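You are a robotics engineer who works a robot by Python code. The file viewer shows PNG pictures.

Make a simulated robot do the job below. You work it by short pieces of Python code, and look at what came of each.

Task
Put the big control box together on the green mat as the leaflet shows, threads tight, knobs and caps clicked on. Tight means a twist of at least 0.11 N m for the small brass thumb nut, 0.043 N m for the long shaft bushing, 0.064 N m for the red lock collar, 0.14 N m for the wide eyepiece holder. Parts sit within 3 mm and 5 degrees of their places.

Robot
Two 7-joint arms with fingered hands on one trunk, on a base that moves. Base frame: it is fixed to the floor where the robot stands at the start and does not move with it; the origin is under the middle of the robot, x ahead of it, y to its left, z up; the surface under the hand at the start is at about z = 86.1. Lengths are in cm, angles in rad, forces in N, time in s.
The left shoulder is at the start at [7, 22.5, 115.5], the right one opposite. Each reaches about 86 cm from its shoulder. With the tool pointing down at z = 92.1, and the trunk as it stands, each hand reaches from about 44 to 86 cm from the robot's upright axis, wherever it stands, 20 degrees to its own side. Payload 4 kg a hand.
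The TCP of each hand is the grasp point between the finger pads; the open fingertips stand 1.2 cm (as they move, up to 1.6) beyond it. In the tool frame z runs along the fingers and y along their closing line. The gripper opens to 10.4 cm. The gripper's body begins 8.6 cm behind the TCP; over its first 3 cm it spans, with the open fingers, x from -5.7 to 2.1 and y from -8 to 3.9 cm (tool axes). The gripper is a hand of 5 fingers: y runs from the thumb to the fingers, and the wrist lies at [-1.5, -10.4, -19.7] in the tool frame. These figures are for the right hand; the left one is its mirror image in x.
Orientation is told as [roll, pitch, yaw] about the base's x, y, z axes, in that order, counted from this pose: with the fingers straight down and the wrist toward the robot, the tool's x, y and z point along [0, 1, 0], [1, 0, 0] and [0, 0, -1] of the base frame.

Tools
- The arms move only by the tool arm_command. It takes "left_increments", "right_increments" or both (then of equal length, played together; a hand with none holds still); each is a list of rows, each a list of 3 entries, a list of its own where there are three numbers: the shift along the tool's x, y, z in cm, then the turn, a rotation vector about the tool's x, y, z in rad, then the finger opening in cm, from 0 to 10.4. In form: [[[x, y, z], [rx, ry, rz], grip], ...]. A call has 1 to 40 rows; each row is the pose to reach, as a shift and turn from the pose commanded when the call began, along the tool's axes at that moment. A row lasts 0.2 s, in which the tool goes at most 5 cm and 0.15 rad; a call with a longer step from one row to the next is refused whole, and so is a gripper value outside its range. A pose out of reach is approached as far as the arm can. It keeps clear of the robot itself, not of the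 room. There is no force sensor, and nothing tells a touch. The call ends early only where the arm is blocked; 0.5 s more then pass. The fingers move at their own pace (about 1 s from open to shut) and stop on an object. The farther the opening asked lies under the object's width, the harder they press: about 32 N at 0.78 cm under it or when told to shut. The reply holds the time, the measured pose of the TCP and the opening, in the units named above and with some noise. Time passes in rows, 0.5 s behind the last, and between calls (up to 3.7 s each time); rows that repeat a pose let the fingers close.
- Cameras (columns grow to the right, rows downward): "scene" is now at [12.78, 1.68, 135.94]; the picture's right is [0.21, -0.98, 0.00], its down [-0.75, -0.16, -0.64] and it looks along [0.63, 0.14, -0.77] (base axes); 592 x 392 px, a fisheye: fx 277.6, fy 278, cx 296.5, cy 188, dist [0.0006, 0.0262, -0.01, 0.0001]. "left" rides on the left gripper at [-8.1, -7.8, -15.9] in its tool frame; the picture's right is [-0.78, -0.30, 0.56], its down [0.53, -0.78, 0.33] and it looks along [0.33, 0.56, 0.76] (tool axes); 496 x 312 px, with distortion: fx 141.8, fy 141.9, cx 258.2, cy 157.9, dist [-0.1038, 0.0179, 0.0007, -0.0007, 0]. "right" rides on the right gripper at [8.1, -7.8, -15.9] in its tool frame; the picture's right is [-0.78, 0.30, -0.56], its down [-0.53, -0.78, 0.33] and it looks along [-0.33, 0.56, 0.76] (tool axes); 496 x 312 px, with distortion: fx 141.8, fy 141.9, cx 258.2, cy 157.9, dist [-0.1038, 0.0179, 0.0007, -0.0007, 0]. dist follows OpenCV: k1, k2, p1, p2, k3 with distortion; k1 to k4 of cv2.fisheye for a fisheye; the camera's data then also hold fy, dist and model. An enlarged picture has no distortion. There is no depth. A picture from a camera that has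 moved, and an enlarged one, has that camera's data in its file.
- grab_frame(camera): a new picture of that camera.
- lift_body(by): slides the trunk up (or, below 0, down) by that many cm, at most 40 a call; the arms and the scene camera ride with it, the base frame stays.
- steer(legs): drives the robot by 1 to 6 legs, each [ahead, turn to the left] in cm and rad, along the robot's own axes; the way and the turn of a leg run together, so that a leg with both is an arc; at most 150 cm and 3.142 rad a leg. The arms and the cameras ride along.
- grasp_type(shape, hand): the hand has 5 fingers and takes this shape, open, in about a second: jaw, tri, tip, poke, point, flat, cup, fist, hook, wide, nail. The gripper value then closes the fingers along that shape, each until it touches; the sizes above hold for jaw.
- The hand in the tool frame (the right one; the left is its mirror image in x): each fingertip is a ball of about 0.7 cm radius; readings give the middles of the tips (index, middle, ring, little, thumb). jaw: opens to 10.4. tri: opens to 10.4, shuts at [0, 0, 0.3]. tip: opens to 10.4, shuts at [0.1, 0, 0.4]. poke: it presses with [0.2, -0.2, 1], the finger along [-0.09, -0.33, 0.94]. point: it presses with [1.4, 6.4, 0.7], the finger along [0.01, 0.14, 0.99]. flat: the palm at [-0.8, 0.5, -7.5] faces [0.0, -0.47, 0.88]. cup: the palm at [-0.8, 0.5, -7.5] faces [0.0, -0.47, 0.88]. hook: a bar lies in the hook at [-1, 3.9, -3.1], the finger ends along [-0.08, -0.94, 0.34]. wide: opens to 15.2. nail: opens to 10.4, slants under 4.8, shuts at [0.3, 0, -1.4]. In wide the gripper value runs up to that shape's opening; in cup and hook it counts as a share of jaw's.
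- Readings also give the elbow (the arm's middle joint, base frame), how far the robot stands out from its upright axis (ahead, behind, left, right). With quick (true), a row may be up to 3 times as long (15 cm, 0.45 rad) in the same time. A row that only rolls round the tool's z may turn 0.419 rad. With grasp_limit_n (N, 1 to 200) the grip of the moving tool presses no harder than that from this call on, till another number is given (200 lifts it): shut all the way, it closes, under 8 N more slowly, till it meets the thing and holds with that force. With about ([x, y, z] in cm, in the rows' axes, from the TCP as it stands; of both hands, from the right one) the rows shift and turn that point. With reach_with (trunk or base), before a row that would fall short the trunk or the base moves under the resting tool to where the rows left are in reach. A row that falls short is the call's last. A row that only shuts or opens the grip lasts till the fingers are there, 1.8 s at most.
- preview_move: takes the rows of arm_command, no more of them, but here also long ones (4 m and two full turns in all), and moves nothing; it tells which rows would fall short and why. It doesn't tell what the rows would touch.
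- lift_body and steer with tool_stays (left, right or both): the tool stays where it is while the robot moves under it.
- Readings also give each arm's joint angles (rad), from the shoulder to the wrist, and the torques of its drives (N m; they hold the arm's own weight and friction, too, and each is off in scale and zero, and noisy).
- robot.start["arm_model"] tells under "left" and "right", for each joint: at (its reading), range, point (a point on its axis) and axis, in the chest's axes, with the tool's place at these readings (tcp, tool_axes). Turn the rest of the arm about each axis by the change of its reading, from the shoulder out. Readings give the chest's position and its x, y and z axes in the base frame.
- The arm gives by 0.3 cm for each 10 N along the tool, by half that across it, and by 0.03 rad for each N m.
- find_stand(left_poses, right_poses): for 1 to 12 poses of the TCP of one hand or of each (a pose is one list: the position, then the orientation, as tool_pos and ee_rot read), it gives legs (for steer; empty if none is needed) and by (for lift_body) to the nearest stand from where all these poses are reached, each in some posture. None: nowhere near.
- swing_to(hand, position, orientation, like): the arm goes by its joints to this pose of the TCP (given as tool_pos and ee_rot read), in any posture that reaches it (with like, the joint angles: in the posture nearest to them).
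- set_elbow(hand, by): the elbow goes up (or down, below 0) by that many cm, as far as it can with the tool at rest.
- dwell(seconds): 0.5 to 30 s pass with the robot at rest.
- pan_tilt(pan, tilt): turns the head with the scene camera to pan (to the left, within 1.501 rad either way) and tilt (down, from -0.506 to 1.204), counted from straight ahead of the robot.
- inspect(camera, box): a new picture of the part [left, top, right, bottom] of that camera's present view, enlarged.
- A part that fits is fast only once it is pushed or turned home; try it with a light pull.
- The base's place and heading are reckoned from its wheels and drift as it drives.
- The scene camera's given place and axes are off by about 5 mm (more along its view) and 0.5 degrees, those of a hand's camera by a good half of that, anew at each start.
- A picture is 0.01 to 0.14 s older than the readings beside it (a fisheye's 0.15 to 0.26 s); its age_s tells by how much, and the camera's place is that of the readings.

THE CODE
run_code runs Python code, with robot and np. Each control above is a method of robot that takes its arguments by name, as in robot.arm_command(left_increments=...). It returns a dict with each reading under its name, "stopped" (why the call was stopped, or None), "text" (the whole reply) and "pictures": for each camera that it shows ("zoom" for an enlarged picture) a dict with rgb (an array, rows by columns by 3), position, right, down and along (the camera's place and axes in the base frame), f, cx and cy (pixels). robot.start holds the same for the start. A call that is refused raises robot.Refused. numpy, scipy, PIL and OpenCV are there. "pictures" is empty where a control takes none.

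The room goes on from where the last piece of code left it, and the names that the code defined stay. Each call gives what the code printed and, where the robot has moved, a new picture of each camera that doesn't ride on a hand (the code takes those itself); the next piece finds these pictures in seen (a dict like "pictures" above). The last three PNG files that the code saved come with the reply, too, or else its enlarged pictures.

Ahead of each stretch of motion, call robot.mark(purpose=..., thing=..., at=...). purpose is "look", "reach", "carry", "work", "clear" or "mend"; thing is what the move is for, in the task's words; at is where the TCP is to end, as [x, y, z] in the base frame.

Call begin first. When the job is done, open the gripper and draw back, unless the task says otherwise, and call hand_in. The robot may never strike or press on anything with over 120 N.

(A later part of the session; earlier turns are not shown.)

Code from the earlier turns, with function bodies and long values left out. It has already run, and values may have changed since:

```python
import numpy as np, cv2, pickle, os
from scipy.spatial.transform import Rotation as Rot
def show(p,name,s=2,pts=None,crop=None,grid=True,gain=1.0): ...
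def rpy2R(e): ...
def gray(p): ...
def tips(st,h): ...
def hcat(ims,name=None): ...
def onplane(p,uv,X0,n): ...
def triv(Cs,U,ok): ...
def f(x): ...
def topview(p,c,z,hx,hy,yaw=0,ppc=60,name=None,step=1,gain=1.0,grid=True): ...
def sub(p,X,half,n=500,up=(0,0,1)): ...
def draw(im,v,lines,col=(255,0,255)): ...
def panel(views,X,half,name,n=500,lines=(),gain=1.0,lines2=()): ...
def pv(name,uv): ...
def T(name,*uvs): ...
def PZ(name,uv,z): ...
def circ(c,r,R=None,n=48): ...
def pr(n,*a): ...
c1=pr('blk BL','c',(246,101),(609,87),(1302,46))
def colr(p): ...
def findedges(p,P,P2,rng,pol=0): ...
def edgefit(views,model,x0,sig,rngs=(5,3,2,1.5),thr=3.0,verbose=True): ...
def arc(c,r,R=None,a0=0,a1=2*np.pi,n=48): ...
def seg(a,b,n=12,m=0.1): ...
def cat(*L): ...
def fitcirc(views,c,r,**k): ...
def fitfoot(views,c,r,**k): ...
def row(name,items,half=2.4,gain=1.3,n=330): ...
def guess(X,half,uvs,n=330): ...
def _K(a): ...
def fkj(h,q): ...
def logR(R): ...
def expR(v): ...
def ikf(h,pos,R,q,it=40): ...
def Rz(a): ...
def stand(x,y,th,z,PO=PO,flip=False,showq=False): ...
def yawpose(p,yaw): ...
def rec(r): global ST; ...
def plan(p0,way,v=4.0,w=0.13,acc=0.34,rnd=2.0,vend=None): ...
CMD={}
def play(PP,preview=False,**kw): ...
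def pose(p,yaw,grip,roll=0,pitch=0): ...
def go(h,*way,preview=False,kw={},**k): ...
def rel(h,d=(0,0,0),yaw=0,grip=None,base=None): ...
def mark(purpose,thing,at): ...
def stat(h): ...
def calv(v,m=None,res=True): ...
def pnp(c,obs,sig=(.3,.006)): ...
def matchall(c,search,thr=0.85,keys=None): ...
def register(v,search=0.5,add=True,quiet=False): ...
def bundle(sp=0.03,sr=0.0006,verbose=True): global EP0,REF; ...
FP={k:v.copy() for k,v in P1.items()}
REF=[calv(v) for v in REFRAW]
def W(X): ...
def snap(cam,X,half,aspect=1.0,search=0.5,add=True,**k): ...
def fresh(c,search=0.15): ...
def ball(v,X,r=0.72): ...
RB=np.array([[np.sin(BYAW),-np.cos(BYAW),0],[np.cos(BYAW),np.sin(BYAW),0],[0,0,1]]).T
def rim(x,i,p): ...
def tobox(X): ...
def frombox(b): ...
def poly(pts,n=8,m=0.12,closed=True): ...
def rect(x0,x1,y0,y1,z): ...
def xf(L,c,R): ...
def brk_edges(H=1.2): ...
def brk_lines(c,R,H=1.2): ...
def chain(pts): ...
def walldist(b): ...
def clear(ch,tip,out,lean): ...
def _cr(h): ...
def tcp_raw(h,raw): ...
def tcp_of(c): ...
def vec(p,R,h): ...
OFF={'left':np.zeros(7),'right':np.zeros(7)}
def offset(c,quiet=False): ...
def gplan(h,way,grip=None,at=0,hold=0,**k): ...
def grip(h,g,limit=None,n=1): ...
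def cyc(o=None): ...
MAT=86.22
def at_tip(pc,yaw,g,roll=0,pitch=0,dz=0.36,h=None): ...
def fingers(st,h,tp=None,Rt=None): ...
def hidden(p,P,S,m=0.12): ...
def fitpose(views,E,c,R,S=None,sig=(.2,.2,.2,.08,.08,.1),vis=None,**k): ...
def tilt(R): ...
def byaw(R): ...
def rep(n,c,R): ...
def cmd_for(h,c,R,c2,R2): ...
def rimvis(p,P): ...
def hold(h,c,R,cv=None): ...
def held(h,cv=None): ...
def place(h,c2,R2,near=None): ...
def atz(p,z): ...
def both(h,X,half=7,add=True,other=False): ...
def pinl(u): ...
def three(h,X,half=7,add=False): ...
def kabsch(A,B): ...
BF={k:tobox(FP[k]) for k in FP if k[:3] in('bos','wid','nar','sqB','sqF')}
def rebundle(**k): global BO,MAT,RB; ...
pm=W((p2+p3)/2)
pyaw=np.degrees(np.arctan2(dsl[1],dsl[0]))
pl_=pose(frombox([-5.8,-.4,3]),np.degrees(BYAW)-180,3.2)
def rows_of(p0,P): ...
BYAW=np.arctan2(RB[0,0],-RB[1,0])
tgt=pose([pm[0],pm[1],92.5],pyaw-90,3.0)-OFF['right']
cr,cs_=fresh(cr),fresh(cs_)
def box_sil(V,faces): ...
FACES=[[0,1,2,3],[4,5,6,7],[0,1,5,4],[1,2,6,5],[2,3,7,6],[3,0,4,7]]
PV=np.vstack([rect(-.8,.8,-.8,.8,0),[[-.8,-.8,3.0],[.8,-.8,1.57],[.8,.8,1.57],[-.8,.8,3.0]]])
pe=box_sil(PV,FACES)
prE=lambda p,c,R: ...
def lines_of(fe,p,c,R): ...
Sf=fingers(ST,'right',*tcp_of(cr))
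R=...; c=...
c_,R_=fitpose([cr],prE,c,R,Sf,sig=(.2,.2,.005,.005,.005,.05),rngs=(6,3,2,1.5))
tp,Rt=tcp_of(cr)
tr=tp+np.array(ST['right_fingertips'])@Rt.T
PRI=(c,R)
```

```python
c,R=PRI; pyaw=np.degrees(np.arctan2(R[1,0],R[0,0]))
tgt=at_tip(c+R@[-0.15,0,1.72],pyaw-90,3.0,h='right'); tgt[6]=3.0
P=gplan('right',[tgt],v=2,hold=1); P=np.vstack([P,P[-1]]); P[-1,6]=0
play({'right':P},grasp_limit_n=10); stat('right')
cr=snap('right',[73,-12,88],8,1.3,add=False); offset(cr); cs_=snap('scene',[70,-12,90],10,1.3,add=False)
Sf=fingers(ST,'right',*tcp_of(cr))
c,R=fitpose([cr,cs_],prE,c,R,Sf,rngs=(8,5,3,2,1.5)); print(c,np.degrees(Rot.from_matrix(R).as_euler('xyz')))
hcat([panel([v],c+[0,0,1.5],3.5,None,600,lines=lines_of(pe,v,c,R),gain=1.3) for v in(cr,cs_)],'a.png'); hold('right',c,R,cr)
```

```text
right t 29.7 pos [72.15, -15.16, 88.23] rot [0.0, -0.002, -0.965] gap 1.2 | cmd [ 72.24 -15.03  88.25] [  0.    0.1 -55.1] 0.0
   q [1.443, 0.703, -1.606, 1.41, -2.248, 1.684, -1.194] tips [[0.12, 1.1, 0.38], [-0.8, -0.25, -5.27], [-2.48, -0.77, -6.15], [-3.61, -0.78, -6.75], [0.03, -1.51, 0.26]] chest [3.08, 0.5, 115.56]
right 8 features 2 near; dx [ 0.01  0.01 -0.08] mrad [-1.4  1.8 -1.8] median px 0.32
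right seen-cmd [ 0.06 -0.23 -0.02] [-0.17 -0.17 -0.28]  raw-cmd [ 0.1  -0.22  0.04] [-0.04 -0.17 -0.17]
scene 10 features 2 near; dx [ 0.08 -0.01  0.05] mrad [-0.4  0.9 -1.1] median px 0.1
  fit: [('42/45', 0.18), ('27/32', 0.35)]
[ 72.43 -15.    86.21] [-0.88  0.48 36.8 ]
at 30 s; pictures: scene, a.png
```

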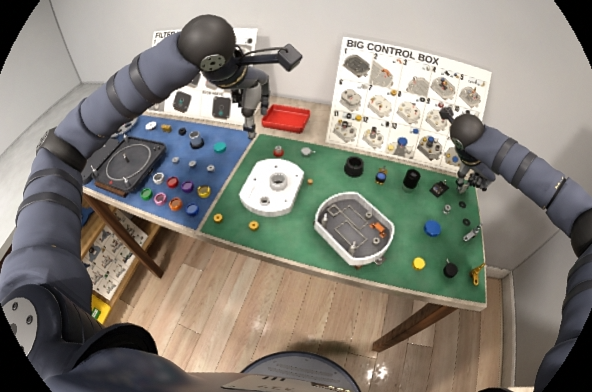

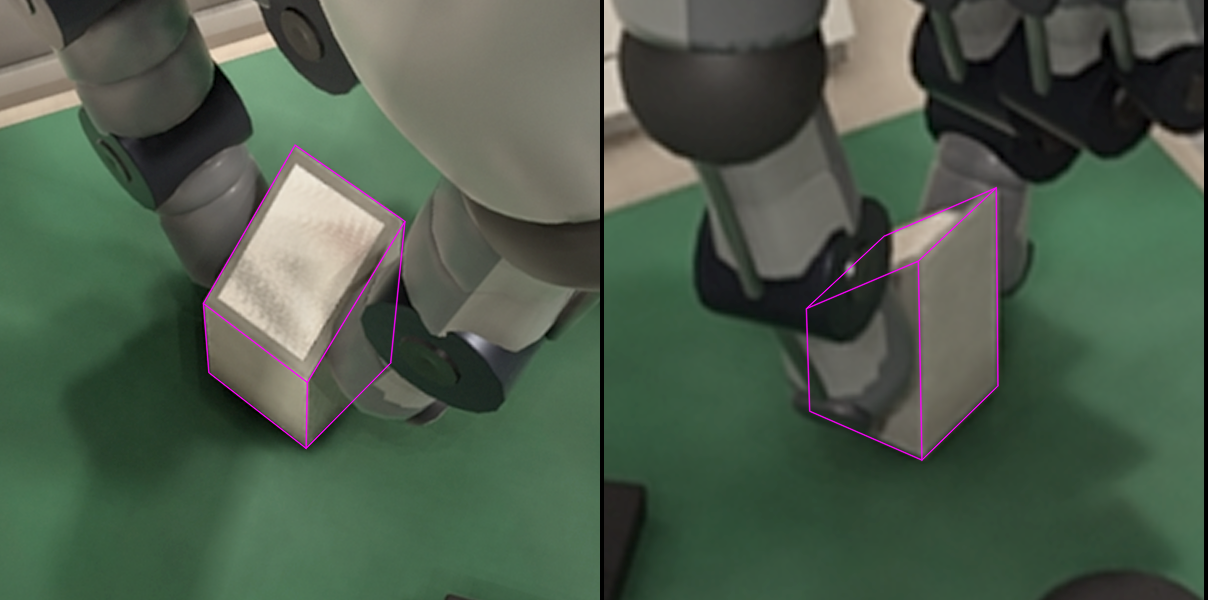

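```python
cl=snap('left',frombox([0,0,-1]),9,1.3,add=False); cb=snap('scene',frombox([0,0,-1]),9,1.3,add=False)
POCK={}
for n,x0 in (('sq',[-5.78,-.4,-1.33,1.13,1.13,.28]),('wide',[.7,-1.59,-1.62,3.14,1.83,.28]),('nar',[-1.9,2.0,-1.63,3.02,1.42,.28])):
    def m(x,i,p):
        return xf(cat(poly(rect(-x[3],x[3],-x[4],x[4],0),14),poly(rect(-x[3]+x[5],x[3]-x[5],-x[4]+x[5],x[4]-x[5],0),14)),frombox(x[:3]),RB@Rz(x[6]))+[np.r_[[1]*56,[-1]*56]]
    POCK[n]=edgefit([cl,cb,REF[1],REF[2],REF[0]],m,x0+[0],[.1,.1,.1,.1,.1,.05,.01],rngs=(2.5,2,1.5)); x=POCK[n]; print(n,x.round(3).tolist(),'inner',2*(x[3:5]-x[5]))
tgt=place('right',frombox([POCK['sq'][0],POCK['sq'][1],-0.5]),RB,near=-205); print(tgt)
```

```text
left 10 features 10 near; dx [-0.    0.16  0.05] mrad [ 1.2 -1.3 -1.1] median px 0.19
scene 11 features 11 near; dx [ 0.02 -0.02 -0.05] mrad [-1.  -0.5 -0.6] median px 0.08
  fit: [('84/112', 0.14), ('112/112', 0.12), ('112/112', 0.21), ('112/112', 0.12), ('112/112', 0.1)]
sq [-5.8, -0.436, -1.339, 1.138, 1.137, 0.294, 0.005] inner [1.69 1.69]
  fit: [('112/112', 0.17), ('109/112', 0.14), ('112/112', 0.1), ('112/112', 0.07), ('107/112', 0.13)]
wide [0.716, -1.61, -1.634, 3.145, 1.844, 0.299, 0.003] inner [5.69 3.09]
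  fit: [('112/112', 0.12), ('112/112', 0.11), ('112/112', 0.1), ('112/112', 0.12), ('112/112', 0.09)]
nar [-1.905, 1.987, -1.679, 3.047, 1.443, 0.303, 0.004] inner [5.49 2.28]
[49.54 13.97 91.65  0.01  0.02 -3.62  0.  ]
at 30 s; pictures: 582_zoom.png, 583_zoom.png, 584_zoom.png
```

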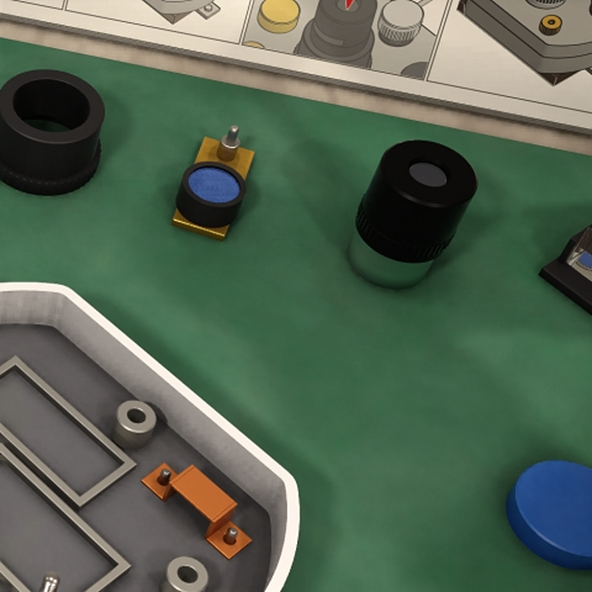

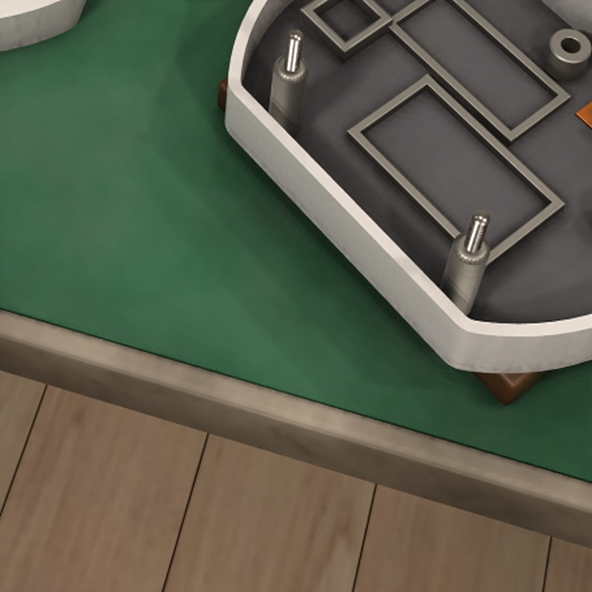

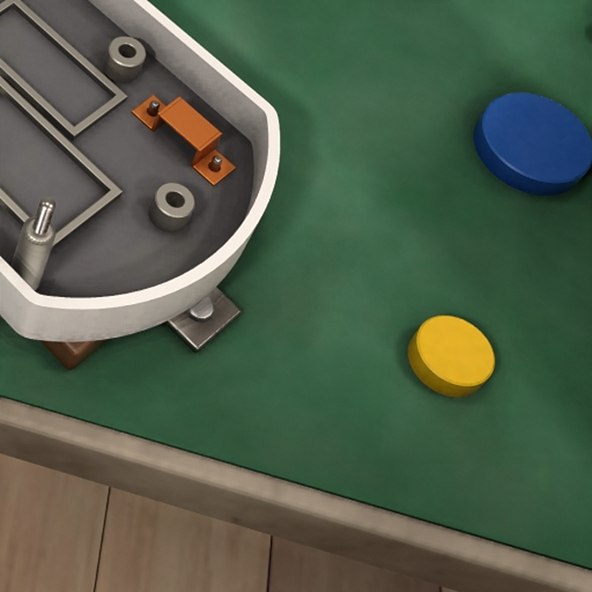

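```python
Xp={n:frombox(x[:3]) for n,x in POCK.items()}
RB=RB@Rz(0.004); BF={k:tobox(FP[k]) for k in BF}; BYAW=np.arctan2(RB[0,0],-RB[1,0])
PC={n:tobox(X) for n,X in Xp.items()}; print(PC,BF['bossG'],BF['bossY'])
tgt=place('right',frombox([*PC['sq'][:2],-0.5]),RB,near=-205)
mark('carry','prism',rel('right',(0,0,-1.5),base=tgt))
a=atz(CMD['right'],97); b=atz(tgt,96.5)
P=gplan('right',[a,b,tgt],v=3.5,rnd=2.5,hold=2); print(len(P)); play({'right':P}); stat('right')
cr,cs_,cl=three('right',frombox([-2,0,-1]),add=True)
c,R=held('right',cr); rep('pred',c,R); Sf=fingers(ST,'right',*tcp_of(cr))
c,R=fitpose([cr,cs_,cl],prE,c,R,Sf,vis=rimvis,rngs=(8,5,3,2,1.5)); rep('fit',c,R)
def pockl(n,w,l): return [np.vstack([frombox(rect(-w,w,-l,l,0)+PC[n]),frombox(np.array([-w,-l,0])+PC[n])])]
hcat([panel([v],c+[0,0,.8],3.2,None,520,lines=lines_of(pe,v,c,R),lines2=pockl('sq',.845,.845),gain=1.3) for v in(cr,cs_,cl)],'a.png');
```

```text
{'sq': array([-5.8 , -0.41, -1.34]), 'wide': array([ 0.71, -1.61, -1.63]), 'nar': array([-1.9 ,  1.99, -1.68])} [ 5.4   1.   -0.81] [ 0.01  4.42 -0.83]
28
right t 35.5 pos [49.47, 13.82, 91.38] rot [0.005, 0.019, 2.662] gap 1.2 | cmd [49.54 13.97 91.65] [   0.5    1.  -207.3] 0.0
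   q [1.716, 0.253, -1.937, 1.311, -0.686, 1.25, 1.545] tips [[0.1, 1.03, 0.48], [-0.81, -0.2, -5.81], [-2.48, -0.48, -6.53], [-3.77, -0.55, -7.12], [0.03, -1.51, 0.26]] chest [2.92, 0.34, 115.56]
right 10 features 10 near; dx [-0.02  0.24  0.02] mrad [-5.3 -0.2  0.4] median px 0.55
scene 9 features 9 near; dx [ 0.06 -0.05 -0.04] mrad [-0.  -0.2 -1. ] median px 0.08
left 6 features 6 near; dx [0.02 0.13 0.09] mrad [ 2.  -1.2 -2.4] median px 0.1
right seen-cmd [ 0.21 -0.14 -0.21] [ 0.13  0.12 -0.15]  raw-cmd [ 0.24 -0.29 -0.17] [-0.14 -0.03 -0.18]
pred box pos [-5.93 -0.31 -0.69] yaw 0.12 lean (u,v) deg [-0.31 -0.28]
  fit: [('33/46', 0.2), ('31/46', 0.56), ('0/22', None)]
fit box pos [-5.95 -0.3  -0.77] yaw -0.38 lean (u,v) deg [-0.29 -1.17]
at 36 s; pictures: scene, a.png
```

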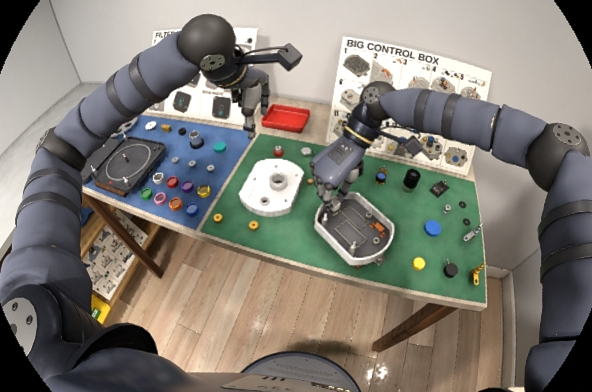

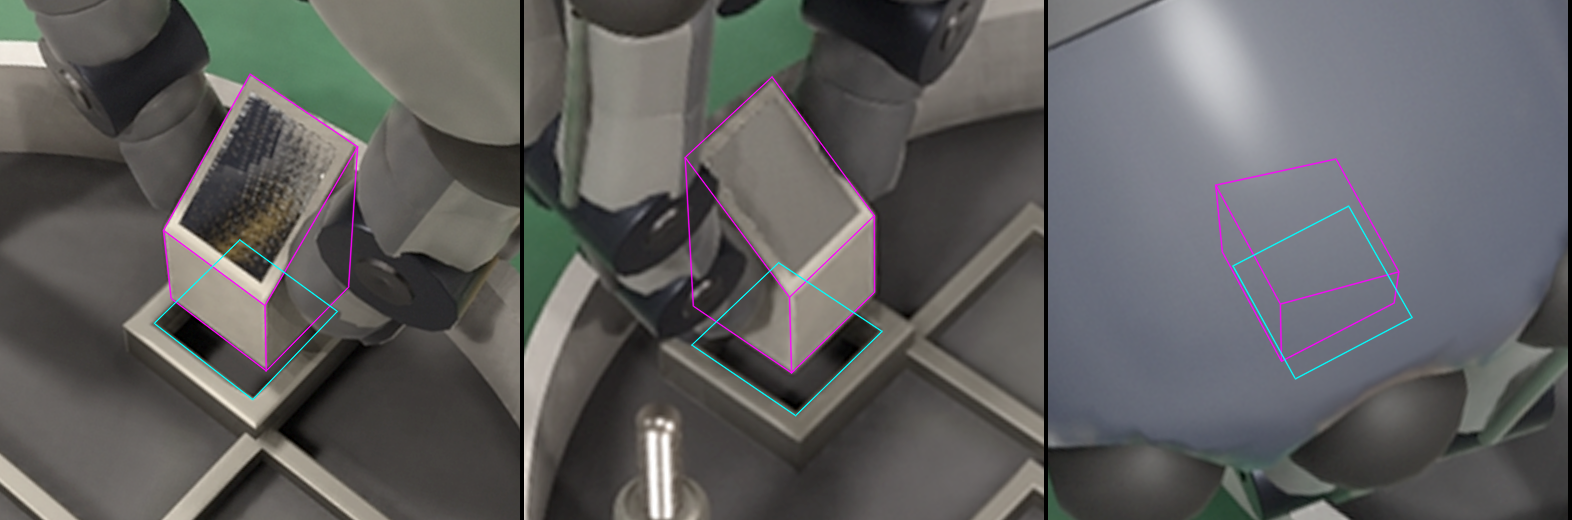

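```python
panel([cr,cs_],c+[0,0,.9],2.4,'a.png',750,gain=1.1);
```

```text
at 36 s; pictures: a.png
```

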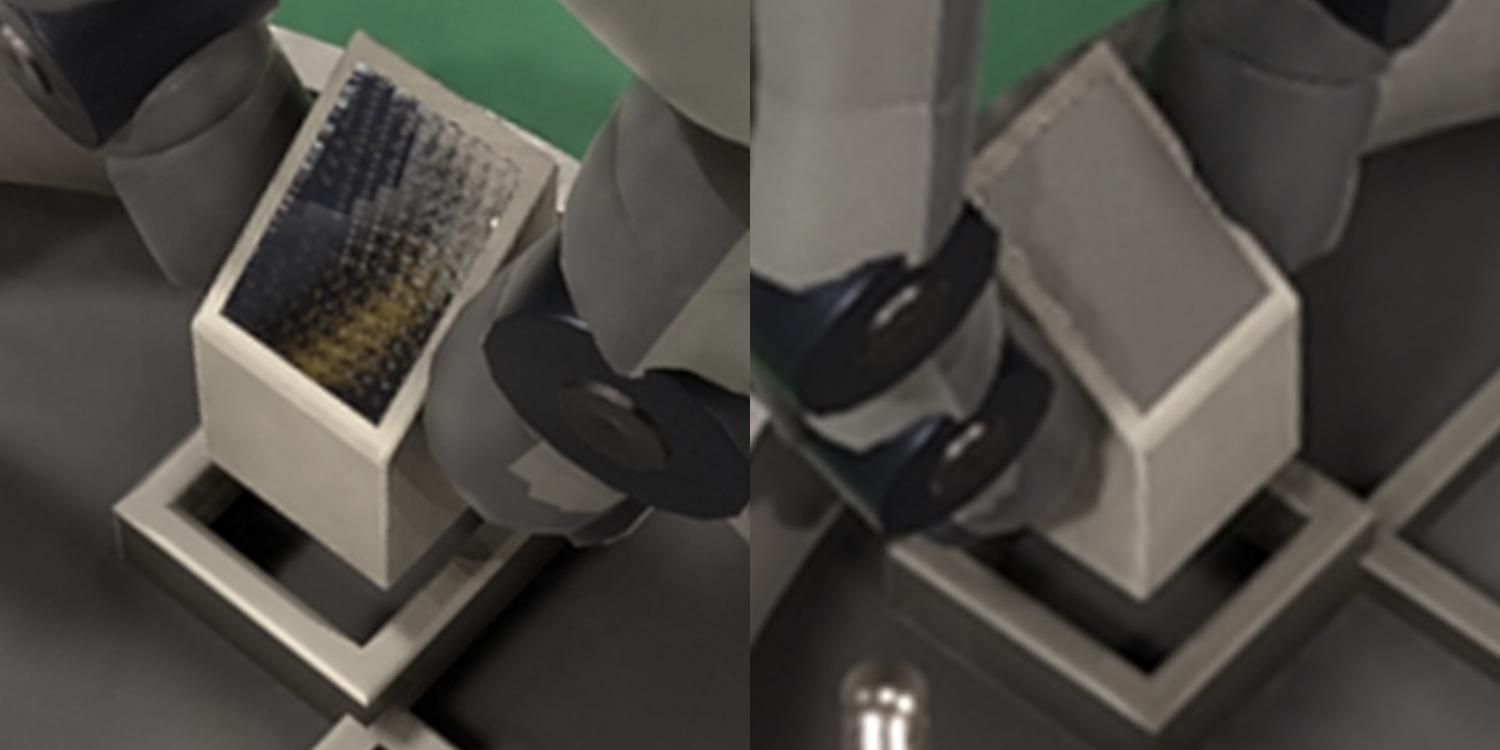

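```python
def corners(nm,L):
    X=[T(nm,*uv) for m,uv in L]; print([round(e,3) for _,e in X]); c,R,e=kabsch([m for m,_ in L],[x for x,_ in X]); print(e); return c,R
c2,R2=corners('a',[((.8,.8,0),((387,590),(1300,447))),((.8,-.8,0),((208,456),(1143,603))),((.8,-.8,1.57),((193,322),(1141,455))),((.8,.8,1.57),((385,467),(1300,300))),((-.8,-.8,3),((358,30),(963,182))),((-.8,.8,3),((557,158),(1102,41)))])
rep('corners',c2,R2)
print(tobox(T('a',(363,647),(1312,517))[0]),tobox(T('a',(163,507),(1151,676))[0]))
```

```text
[0.021, 0.022, 0.028, 0.016, 0.041, 0.032]
[0.03 0.05 0.03 0.03 0.1  0.08]
corners box pos [-5.96 -0.32 -0.73] yaw 0.64 lean (u,v) deg [ 1.09 -0.24]
[-4.97  0.44 -1.31] [-4.9  -1.25 -1.24]
at 36 s; pictures: none, as the robot has not moved
```

```python
hold('right',frombox([-5.955,-0.31,-0.74]),RB@expR(np.radians([0.6,0.3,0.1])),cr)
t1=place('right',frombox([-5.79,-0.41,-1.0]),RB); t2=place('right',frombox([-5.79,-0.41,-1.98]),RB)
play({'right':np.array([t1,t1+(t2-t1)*.25,t1+(t2-t1)*.6,t2,t2,t2])}); stat('right')
cr,cs_=both('right',frombox([-2,0,-1]),add=False); c,R=held('right',cr); rep('now',c,R)
hcat([panel([v],c+[0,0,1.2],2.6,None,600,lines=lines_of(pe,v,c,R),gain=1.3) for v in(cr,cs_)],'a.png');
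```

```text
right t 36.9 pos [49.32, 13.79, 90.67] rot [0.011, 0.014, 2.663] gap 1.22 | cmd [49.41 13.86 90.41] [   0.8    0.4 -207.4] 0.0
   q [1.7, 0.25, -1.943, 1.307, -0.689, 1.243, 1.539] tips [[0.06, 1.19, 0.38], [-0.81, -0.2, -5.81], [-2.52, -0.38, -6.52], [-3.77, -0.55, -7.12], [0.13, -1.42, 0.22]] chest [2.89, 0.34, 115.56]
right 10 features 10 near; dx [0.08 0.27 0.09] mrad [-5.3 -0.2 -0.5] median px 0.42
scene 9 features 9 near; dx [ 0.01 -0.08  0.  ] mrad [ 0.5 -0.1 -1.4] median px 0.11
right seen-cmd [ 0.16 -0.05  0.21] [ 0.12  0.5  -0.02]  raw-cmd [ 0.07 -0.24  0.18] [-0.14  0.35  0.01]
now box pos [-5.85 -0.49 -1.56] yaw 0.14 lean (u,v) deg [-0.01 -0.39]
at 37 s; pictures: scene, a.png
```

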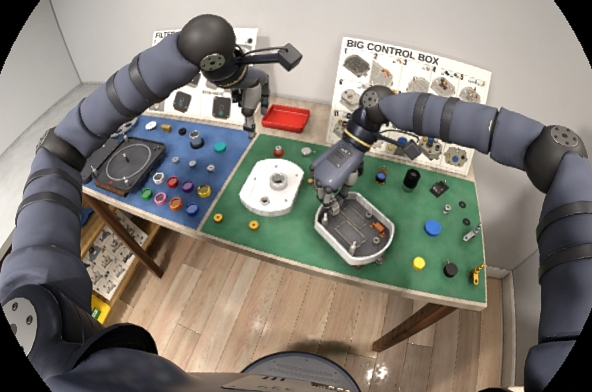

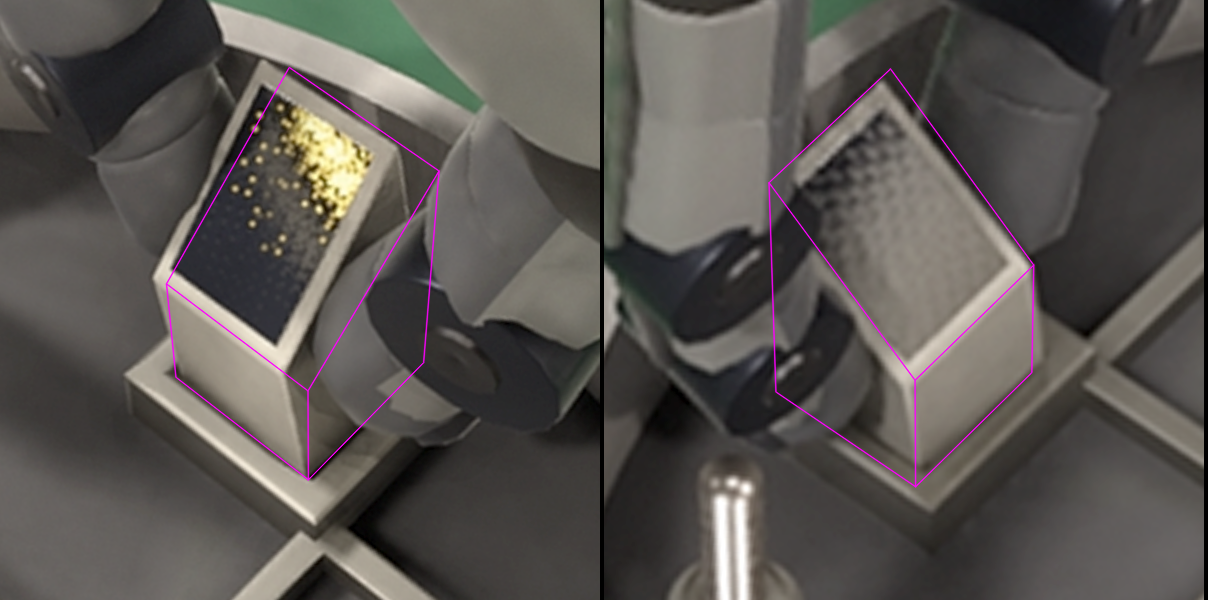

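```python
mark('mend','prism',rel('right',(0,0,1)))
t=rel('right',(0,0,1.0)); play({'right':np.array([t,t,t])}); stat('right')
cr=snap('right',frombox([-2,0,-1]),7,1.2,add=False); offset(cr)
rec(robot.dwell(seconds=0.5))
cr,cs_=both('right',frombox([-2,0,-1]),add=False); c,R=held('right',cr); rep('pred',c,R); Sf=fingers(ST,'right',*tcp_of(cr))
c,R=fitpose([cr,cs_],prE,c,R,Sf,vis=rimvis,rngs=(10,8,5,3,2,1.5)); rep('fit',c,R)
panel([cr,cs_],c+[0,0,.9],2.4,'a.png',750,gain=1.1);
```

```text
right t 37.5 pos [49.33, 13.82, 91.25] rot [0.013, 0.012, 2.663] gap 1.23 | cmd [49.41 13.86 91.41] [   0.8    0.4 -207.4] 0.0
   q [1.709, 0.25, -1.937, 1.306, -0.684, 1.257, 1.545] tips [[0.24, 1.15, 0.39], [-0.81, -0.2, -5.81], [-2.52, -0.38, -6.52], [-3.77, -0.55, -7.12], [0.13, -1.42, 0.22]] chest [2.92, 0.33, 115.56]
right 10 features 10 near; dx [-0.11  0.19  0.05] mrad [-5.2  0.1 -1.7] median px 0.55
right seen-cmd [ 0.23 -0.02 -0.12] [0.27 0.44 0.01]  raw-cmd [ 0.32 -0.13 -0.11] [0.   0.31 0.1 ]
right 10 features 10 near; dx [-0.1   0.19  0.05] mrad [-5.   0.2 -1.7] median px 0.52
scene 9 features 9 near; dx [ 0.05 -0.06 -0.03] mrad [ 0.3 -0.1 -1. ] median px 0.09
right seen-cmd [ 0.26 -0.02 -0.11] [ 0.25  0.42 -0.02]  raw-cmd [ 0.35 -0.14 -0.11] [-0.01  0.3   0.07]
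pred box pos [-5.92 -0.4  -0.88] yaw 0.13 lean (u,v) deg [-0.13 -0.3 ]
  fit: [('42/45', 0.19), ('39/41', 0.19)]
fit box pos [-5.79 -0.36 -0.84] yaw -0.96 lean (u,v) deg [-1.26 -4.21]
at 38 s; pictures: scene, a.png
```

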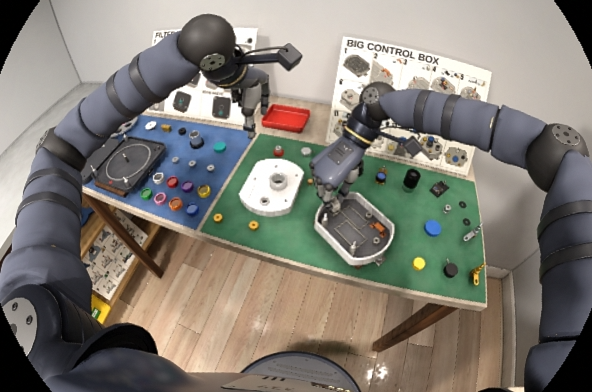

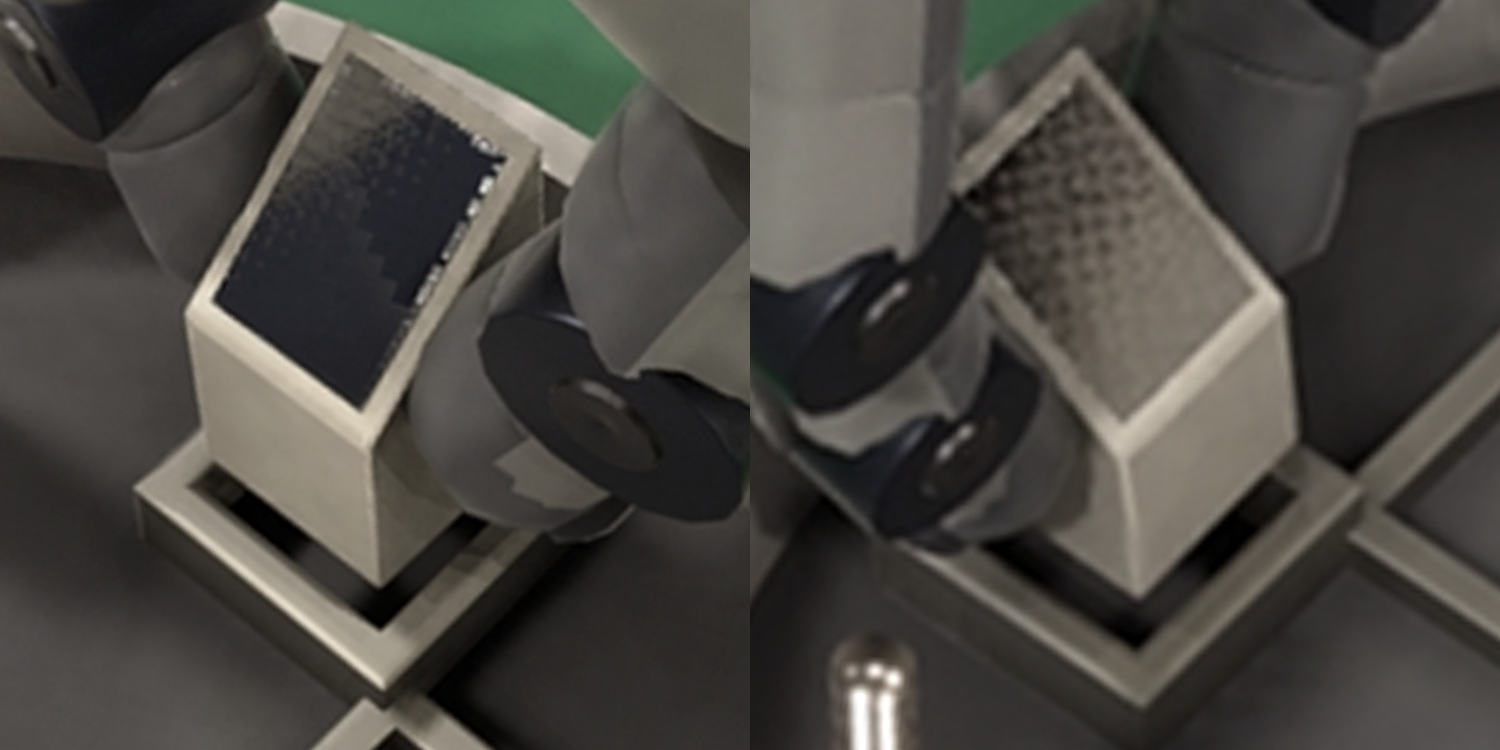

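```python
c2,R2=corners('a',[((.8,.8,0),((380,588),(1299,440))),((.8,-.8,0),((208,457),(1141,602))),((.8,-.8,1.57),((187,315),(1124,455))),((.8,.8,1.57),((369,448),(1283,296))),((-.8,-.8,3),((348,24),(950,190))),((-.8,.8,3),((539,148),(1081,46)))])
rep('corners',c2,R2); print(tobox(T('a',(384,633),(1298,495))[0]),tobox(T('a',(185,485),(1139,654))[0]))
hold('right',c,R,cr)
mark('carry','prism',place('right',frombox([-5.79,-0.41,-2]),RB))
t=place('right',frombox([-5.79,-0.41,-1.15]),RB)
play({'right':np.array([(t+CMD['right'])/2,t,t,t,t])}); stat('right')
cr,cs_=both('right',frombox([-2,0,-1]),add=False); c,R=held('right',cr); rep('pred',c,R); Sf=fingers(ST,'right',*tcp_of(cr))
c,R=fitpose([cr,cs_],prE,c,R,Sf,vis=rimvis,rngs=(5,3,2,1.5)); rep('fit',c,R)
panel([cr,cs_],c+[0,0,.2],1.6,'a.png',750,gain=1.1,lines=[np.vstack([rect(-.8,.8,-.8,.8,0),[-.8,-.8,0]])@R.T+c],lines2=pockl('sq',.845,.845));
```

```text
[0.004, 0.002, 0.013, 0.003, 0.022, 0.001]
[0.04 0.07 0.05 0.08 0.14 0.1 ]
corners box pos [-5.81 -0.37 -0.78] yaw 0.01 lean (u,v) deg [ 0.66 -3.01]
[-4.99  0.44 -1.36] [-4.9  -1.27 -1.25]
right t 39.1 pos [49.51, 13.8, 91.1] rot [-0.004, -0.063, 2.679] gap 1.23 | cmd [49.47 13.78 91.12] [  -0.3   -3.8 -206.5] 0.0
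   q [1.665, 0.271, -1.908, 1.269, -0.648, 1.292, 1.478] tips [[0.24, 1.15, 0.39], [-0.81, -0.2, -5.81], [-2.52, -0.38, -6.52], [-3.77, -0.55, -7.12], [0.13, -1.42, 0.22]] chest [2.94, 0.34, 115.56]
right 10 features 10 near; dx [0.03 0.18 0.04] mrad [-5.7 -1.1  0.3] median px 0.49
scene 9 features 9 near; dx [ 0.04 -0.06 -0.  ] mrad [ 0.4  0.1 -1.2] median px 0.09
right seen-cmd [ 0.28 -0.12 -0.06] [ 0.34  0.25 -0.14]  raw-cmd [ 0.23 -0.21 -0.03] [ 0.07  0.05 -0.14]
pred box pos [-5.7  -0.36 -1.1 ] yaw -0.12 lean (u,v) deg [-0.08  0.17]
  fit: [('42/46', 0.19), ('42/44', 0.18)]
fit box pos [-5.7  -0.35 -1.08] yaw -0.53 lean (u,v) deg [ 0.14 -0.15]
at 39 s; pictures: scene, a.png
```

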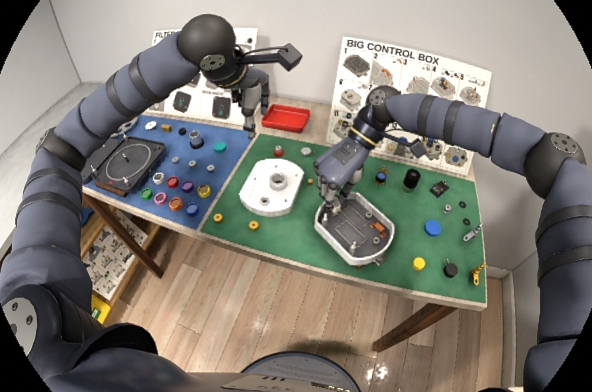

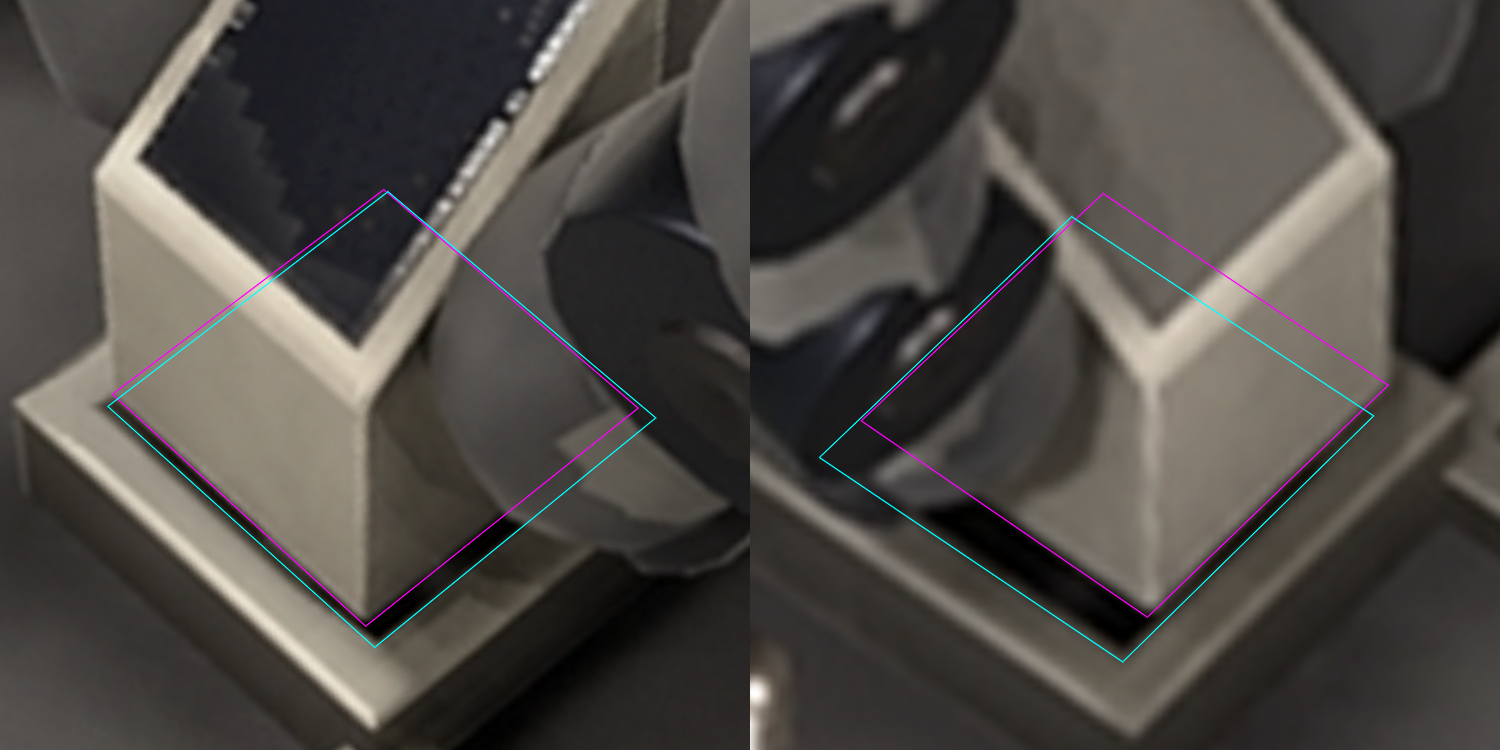

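```python
hold('right',c,R,cr)
def step(h,c2,R2,X,n=3,half=7):
    t=place(h,c2,R2); play({h:np.array([t]*n)})
    cv=snap(h,X,half,1.2,add=False); offset(cv); rep('now',*held(h,cv)); return cv
cr=step('right',frombox([-5.795,-0.415,-1.25]),RB,frombox([-2,0,-1]))
c,R=held('right',cr); c,R=fitpose([cr],prE,c,R,fingers(ST,'right',*tcp_of(cr)),sig=(.1,.1,.01,.02,.02,.02),rngs=(3,2,1.5)); rep('fit',c,R)
panel([cr],c+[0,0,.2],1.6,'a.png',750,gain=1.1,lines=[np.vstack([rect(-.8,.8,-.8,.8,0),[-.8,-.8,0]])@R.T+c],lines2=pockl('sq',.845,.845));
```

```text
right 10 features 10 near; dx [-0.03  0.18 -0.1 ] mrad [-2.1 -1.   0.3] median px 0.47
right seen-cmd [ 0.26 -0.07 -0.06] [ 0.19  0.33 -0.16]  raw-cmd [ 0.28 -0.21  0.06] [ 0.1   0.23 -0.17]
now box pos [-5.84 -0.45 -1.25] yaw -0.02 lean (u,v) deg [ 0.15 -0.08]
  fit: [('41/46', 0.21)]
fit box pos [-5.83 -0.46 -1.26] yaw -0.13 lean (u,v) deg [-0.02  0.17]
at 40 s; pictures: scene, a.png
```

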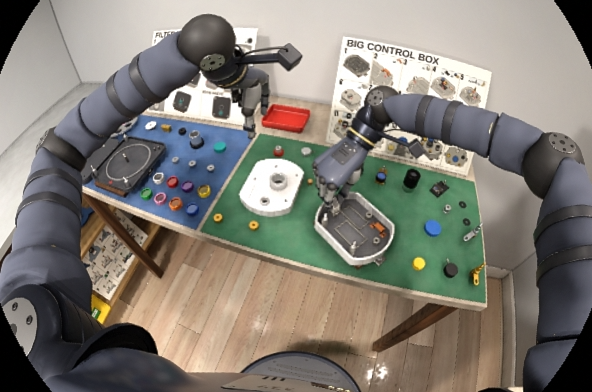

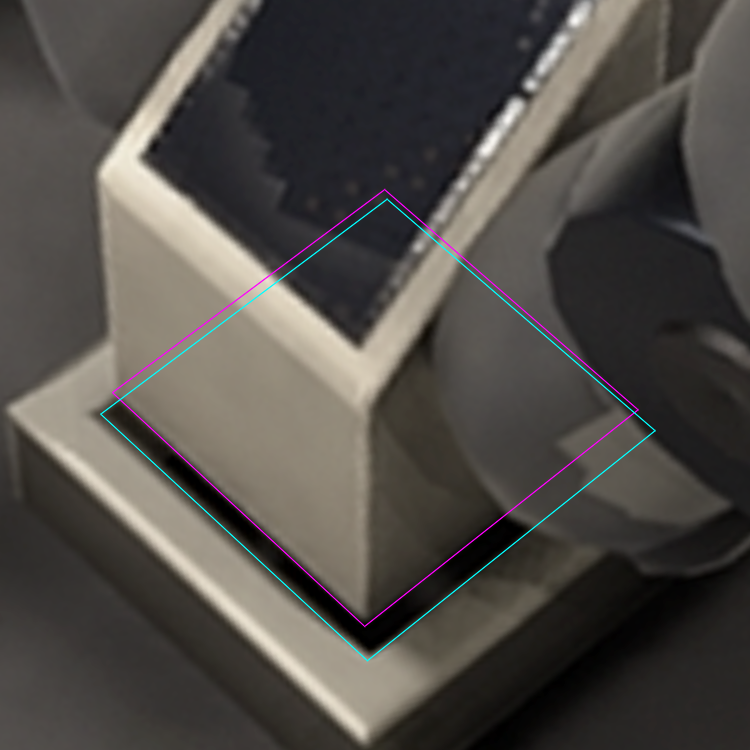

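```python
t1=place('right',frombox([-5.805,-0.42,-1.28]),RB); t2=place('right',frombox([-5.805,-0.42,-1.58]),RB)
play({'right':np.array([t1,t2,t2,t2])})
cr=snap('right',frombox([-2,0,-1]),7,1.2,add=False); offset(cr); c,R=held('right',cr); rep('now',c,R)
panel([cr],c+[0,0,1.2],2.4,'a.png',600,gain=1.1,lines=lines_of(pe,cr,c,R),lines2=pockl('sq',.845,.845));
```

```text
right 10 features 10 near; dx [-0.11  0.15 -0.01] mrad [-5.1 -0.8 -1.7] median px 0.55
right seen-cmd [ 0.26 -0.05  0.1 ] [ 0.46  0.08 -0.23]  raw-cmd [ 0.34 -0.12  0.17] [ 0.22 -0.1  -0.12]
now box pos [-5.81 -0.44 -1.41] yaw -0.06 lean (u,v) deg [-0.27  0.26]
at 41 s; pictures: scene, a.png
```

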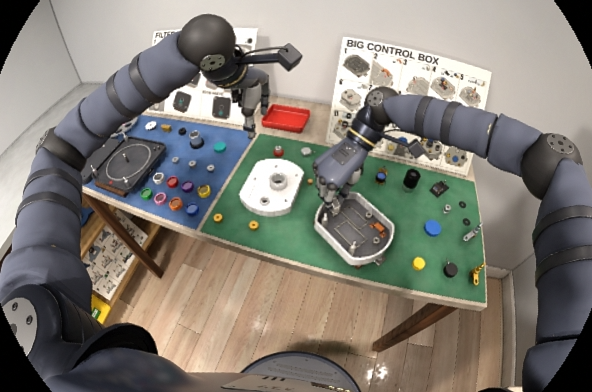

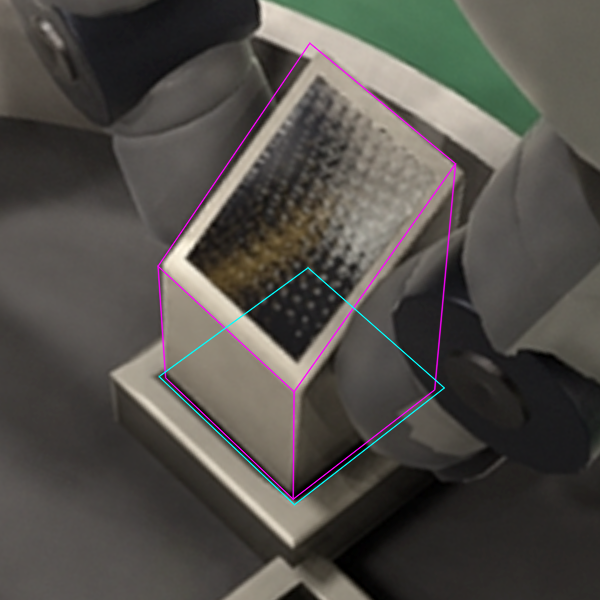

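```python
cs_=snap('scene',frombox([-2,0,-1]),9,1.3,add=False)
c,R=fitpose([cr,cs_],prE,c,R,fingers(ST,'right',*tcp_of(cr)),vis=rimvis,rngs=(5,3,2,1.5)); rep('fit',c,R)
print(tobox(rect(-.8,.8,-.8,.8,0)@R.T+c))
panel([cr,cs_],c+[0,0,.6],2,'a.png',750,gain=1.1,lines=[np.vstack([rect(-.8,.8,-.8,.8,0),[-.8,-.8,0]])@R.T+c],lines2=pockl('sq',.845,.845));
```

```text
scene 9 features 9 near; dx [ 0.04 -0.08  0.01] mrad [ 0.7  0.3 -1.2] median px 0.1
  fit: [('44/48', 0.26), ('38/44', 0.27)]
fit box pos [-5.83 -0.48 -1.36] yaw 0.35 lean (u,v) deg [0.51 3.65]
[[-6.63 -1.28 -1.3 ]
 [-5.03 -1.27 -1.32]
 [-5.04  0.33 -1.42]
 [-6.64  0.32 -1.41]]
at 41 s; pictures: a.png
```

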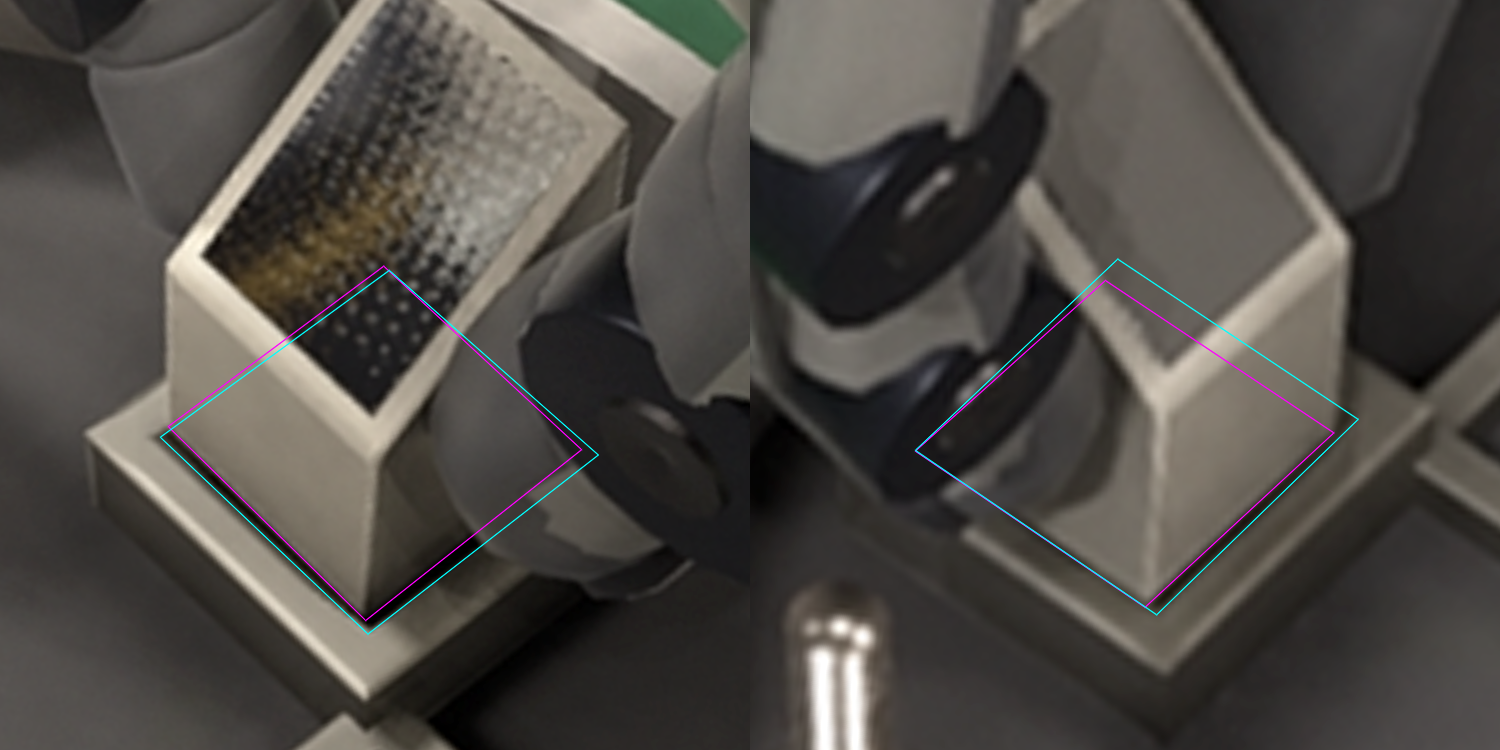

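```python
a=rel('right',RB@[0.02,0.05,0.12]); b=rel('right',RB@[0.03,0.11,0.1]); d=rel('right',RB@[0.03,0.08,-0.2])
play({'right':np.array([a,b,b,d,d,d])})
cr=snap('right',frombox([-2,0,-1]),7,1.2,add=False); offset(cr); c,R=held('right',cr); rep('now',c,R)
panel([cr],c+[0,0,1.2],2.4,'a.png',600,gain=1.1,lines=lines_of(pe,cr,c,R),lines2=pockl('sq',.845,.845));
```

```text
right 10 features 10 near; dx [-0.14  0.12  0.03] mrad [-2.7 -1.6 -0.6] median px 0.53
right seen-cmd [ 0.29  0.   -0.01] [ 0.42  0.2  -0.21]  raw-cmd [ 0.4  -0.08 -0.  ] [ 0.32  0.05 -0.18]
now box pos [-5.85 -0.35 -1.72] yaw -0.04 lean (u,v) deg [-0.23  0.14]
at 42 s; pictures: scene, a.png
```

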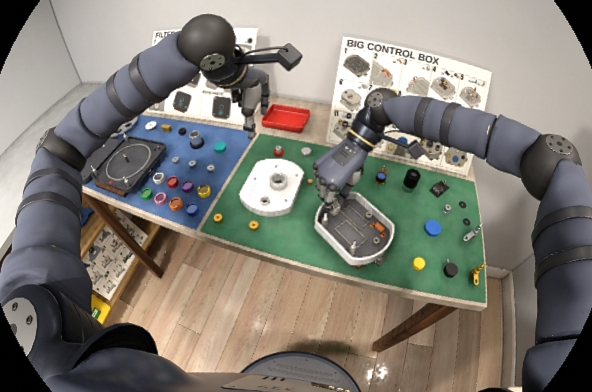

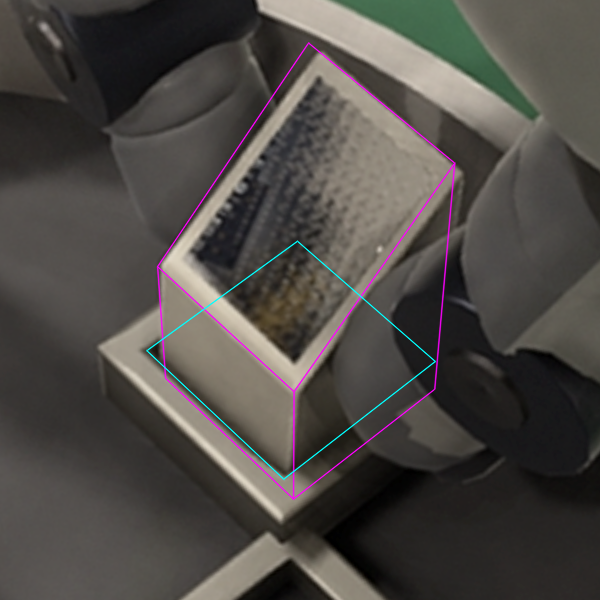

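```python
a=rel('right',RB@[0.03,-0.12,-0.33]); P=np.array([a,a,a]); P[2,6]=2.6
play({'right':P})
# black carriage from the first views
BV=np.vstack([rect(-2.75,2.75,-1.5,1.5,0),rect(-2.75,2.75,-1.5,1.5,0.4)]); be=box_sil(BV,FACES)
c0=W((c1+c2_) /2) if False else None
cc=[np.array(x) for x in ([72.79,-9.2,86.3],[71.3,-11.76,86.33],[66.52,-9.06,86.26],[67.95,-6.45,86.24])]
bc=W(np.mean(cc,0)); d=W(cc[0])+W(cc[1])-W(cc[2])-W(cc[3]); byw=np.arctan2(d[1],d[0]); print(bc,np.degrees(byw))
Rk=Rz(byw); print([((W(x)-bc)@Rk+[0,0,.4]) for x in ([67.26,-9.25,87.79],[68.78,-10.1,87.77],[68.54,-7.04,87.78],[70.02,-7.87,87.79],[71.62,-9.97,87.91],[71.56,-9.97,87.12])])
BLK=(np.r_[bc[:2],MAT+0.03],Rk)
tgt=at_tip(BLK[0]+Rk@[-0.8,0,5.5],np.degrees(byw)-90,4.2,h='right'); tgt[6]=4.2
mark('clear','prism',rel('right',(0,0,6)))
P=gplan('right',[rel('right',(0,0,7)),atz(tgt,97.5),tgt],4.2,at=5,v=3.5,rnd=3,hold=2); print(len(P),play({'right':P},preview=True))
```

```text
[69.79 -8.89 86.52] -29.005577946715505
[array([-2.  , -1.28,  1.9 ]), array([-0.26, -1.27,  1.88]), array([-1.97,  1.26,  1.89]), array([-0.28,  1.27,  1.9 ]), array([2.13, 0.23, 2.02]), array([2.08, 0.2 , 1.23])]
19 every row is in reach
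right fingertips at the last pose, as now bent (base frame): [[67.9, -10.3, 91.6], [68.3, -7.8, 96.8], [67.0, -6.7, 97.7], [66.0, -6.1, 98.3], [69.8, -6.8, 91.7]]
at 44 s; pictures: scene
```

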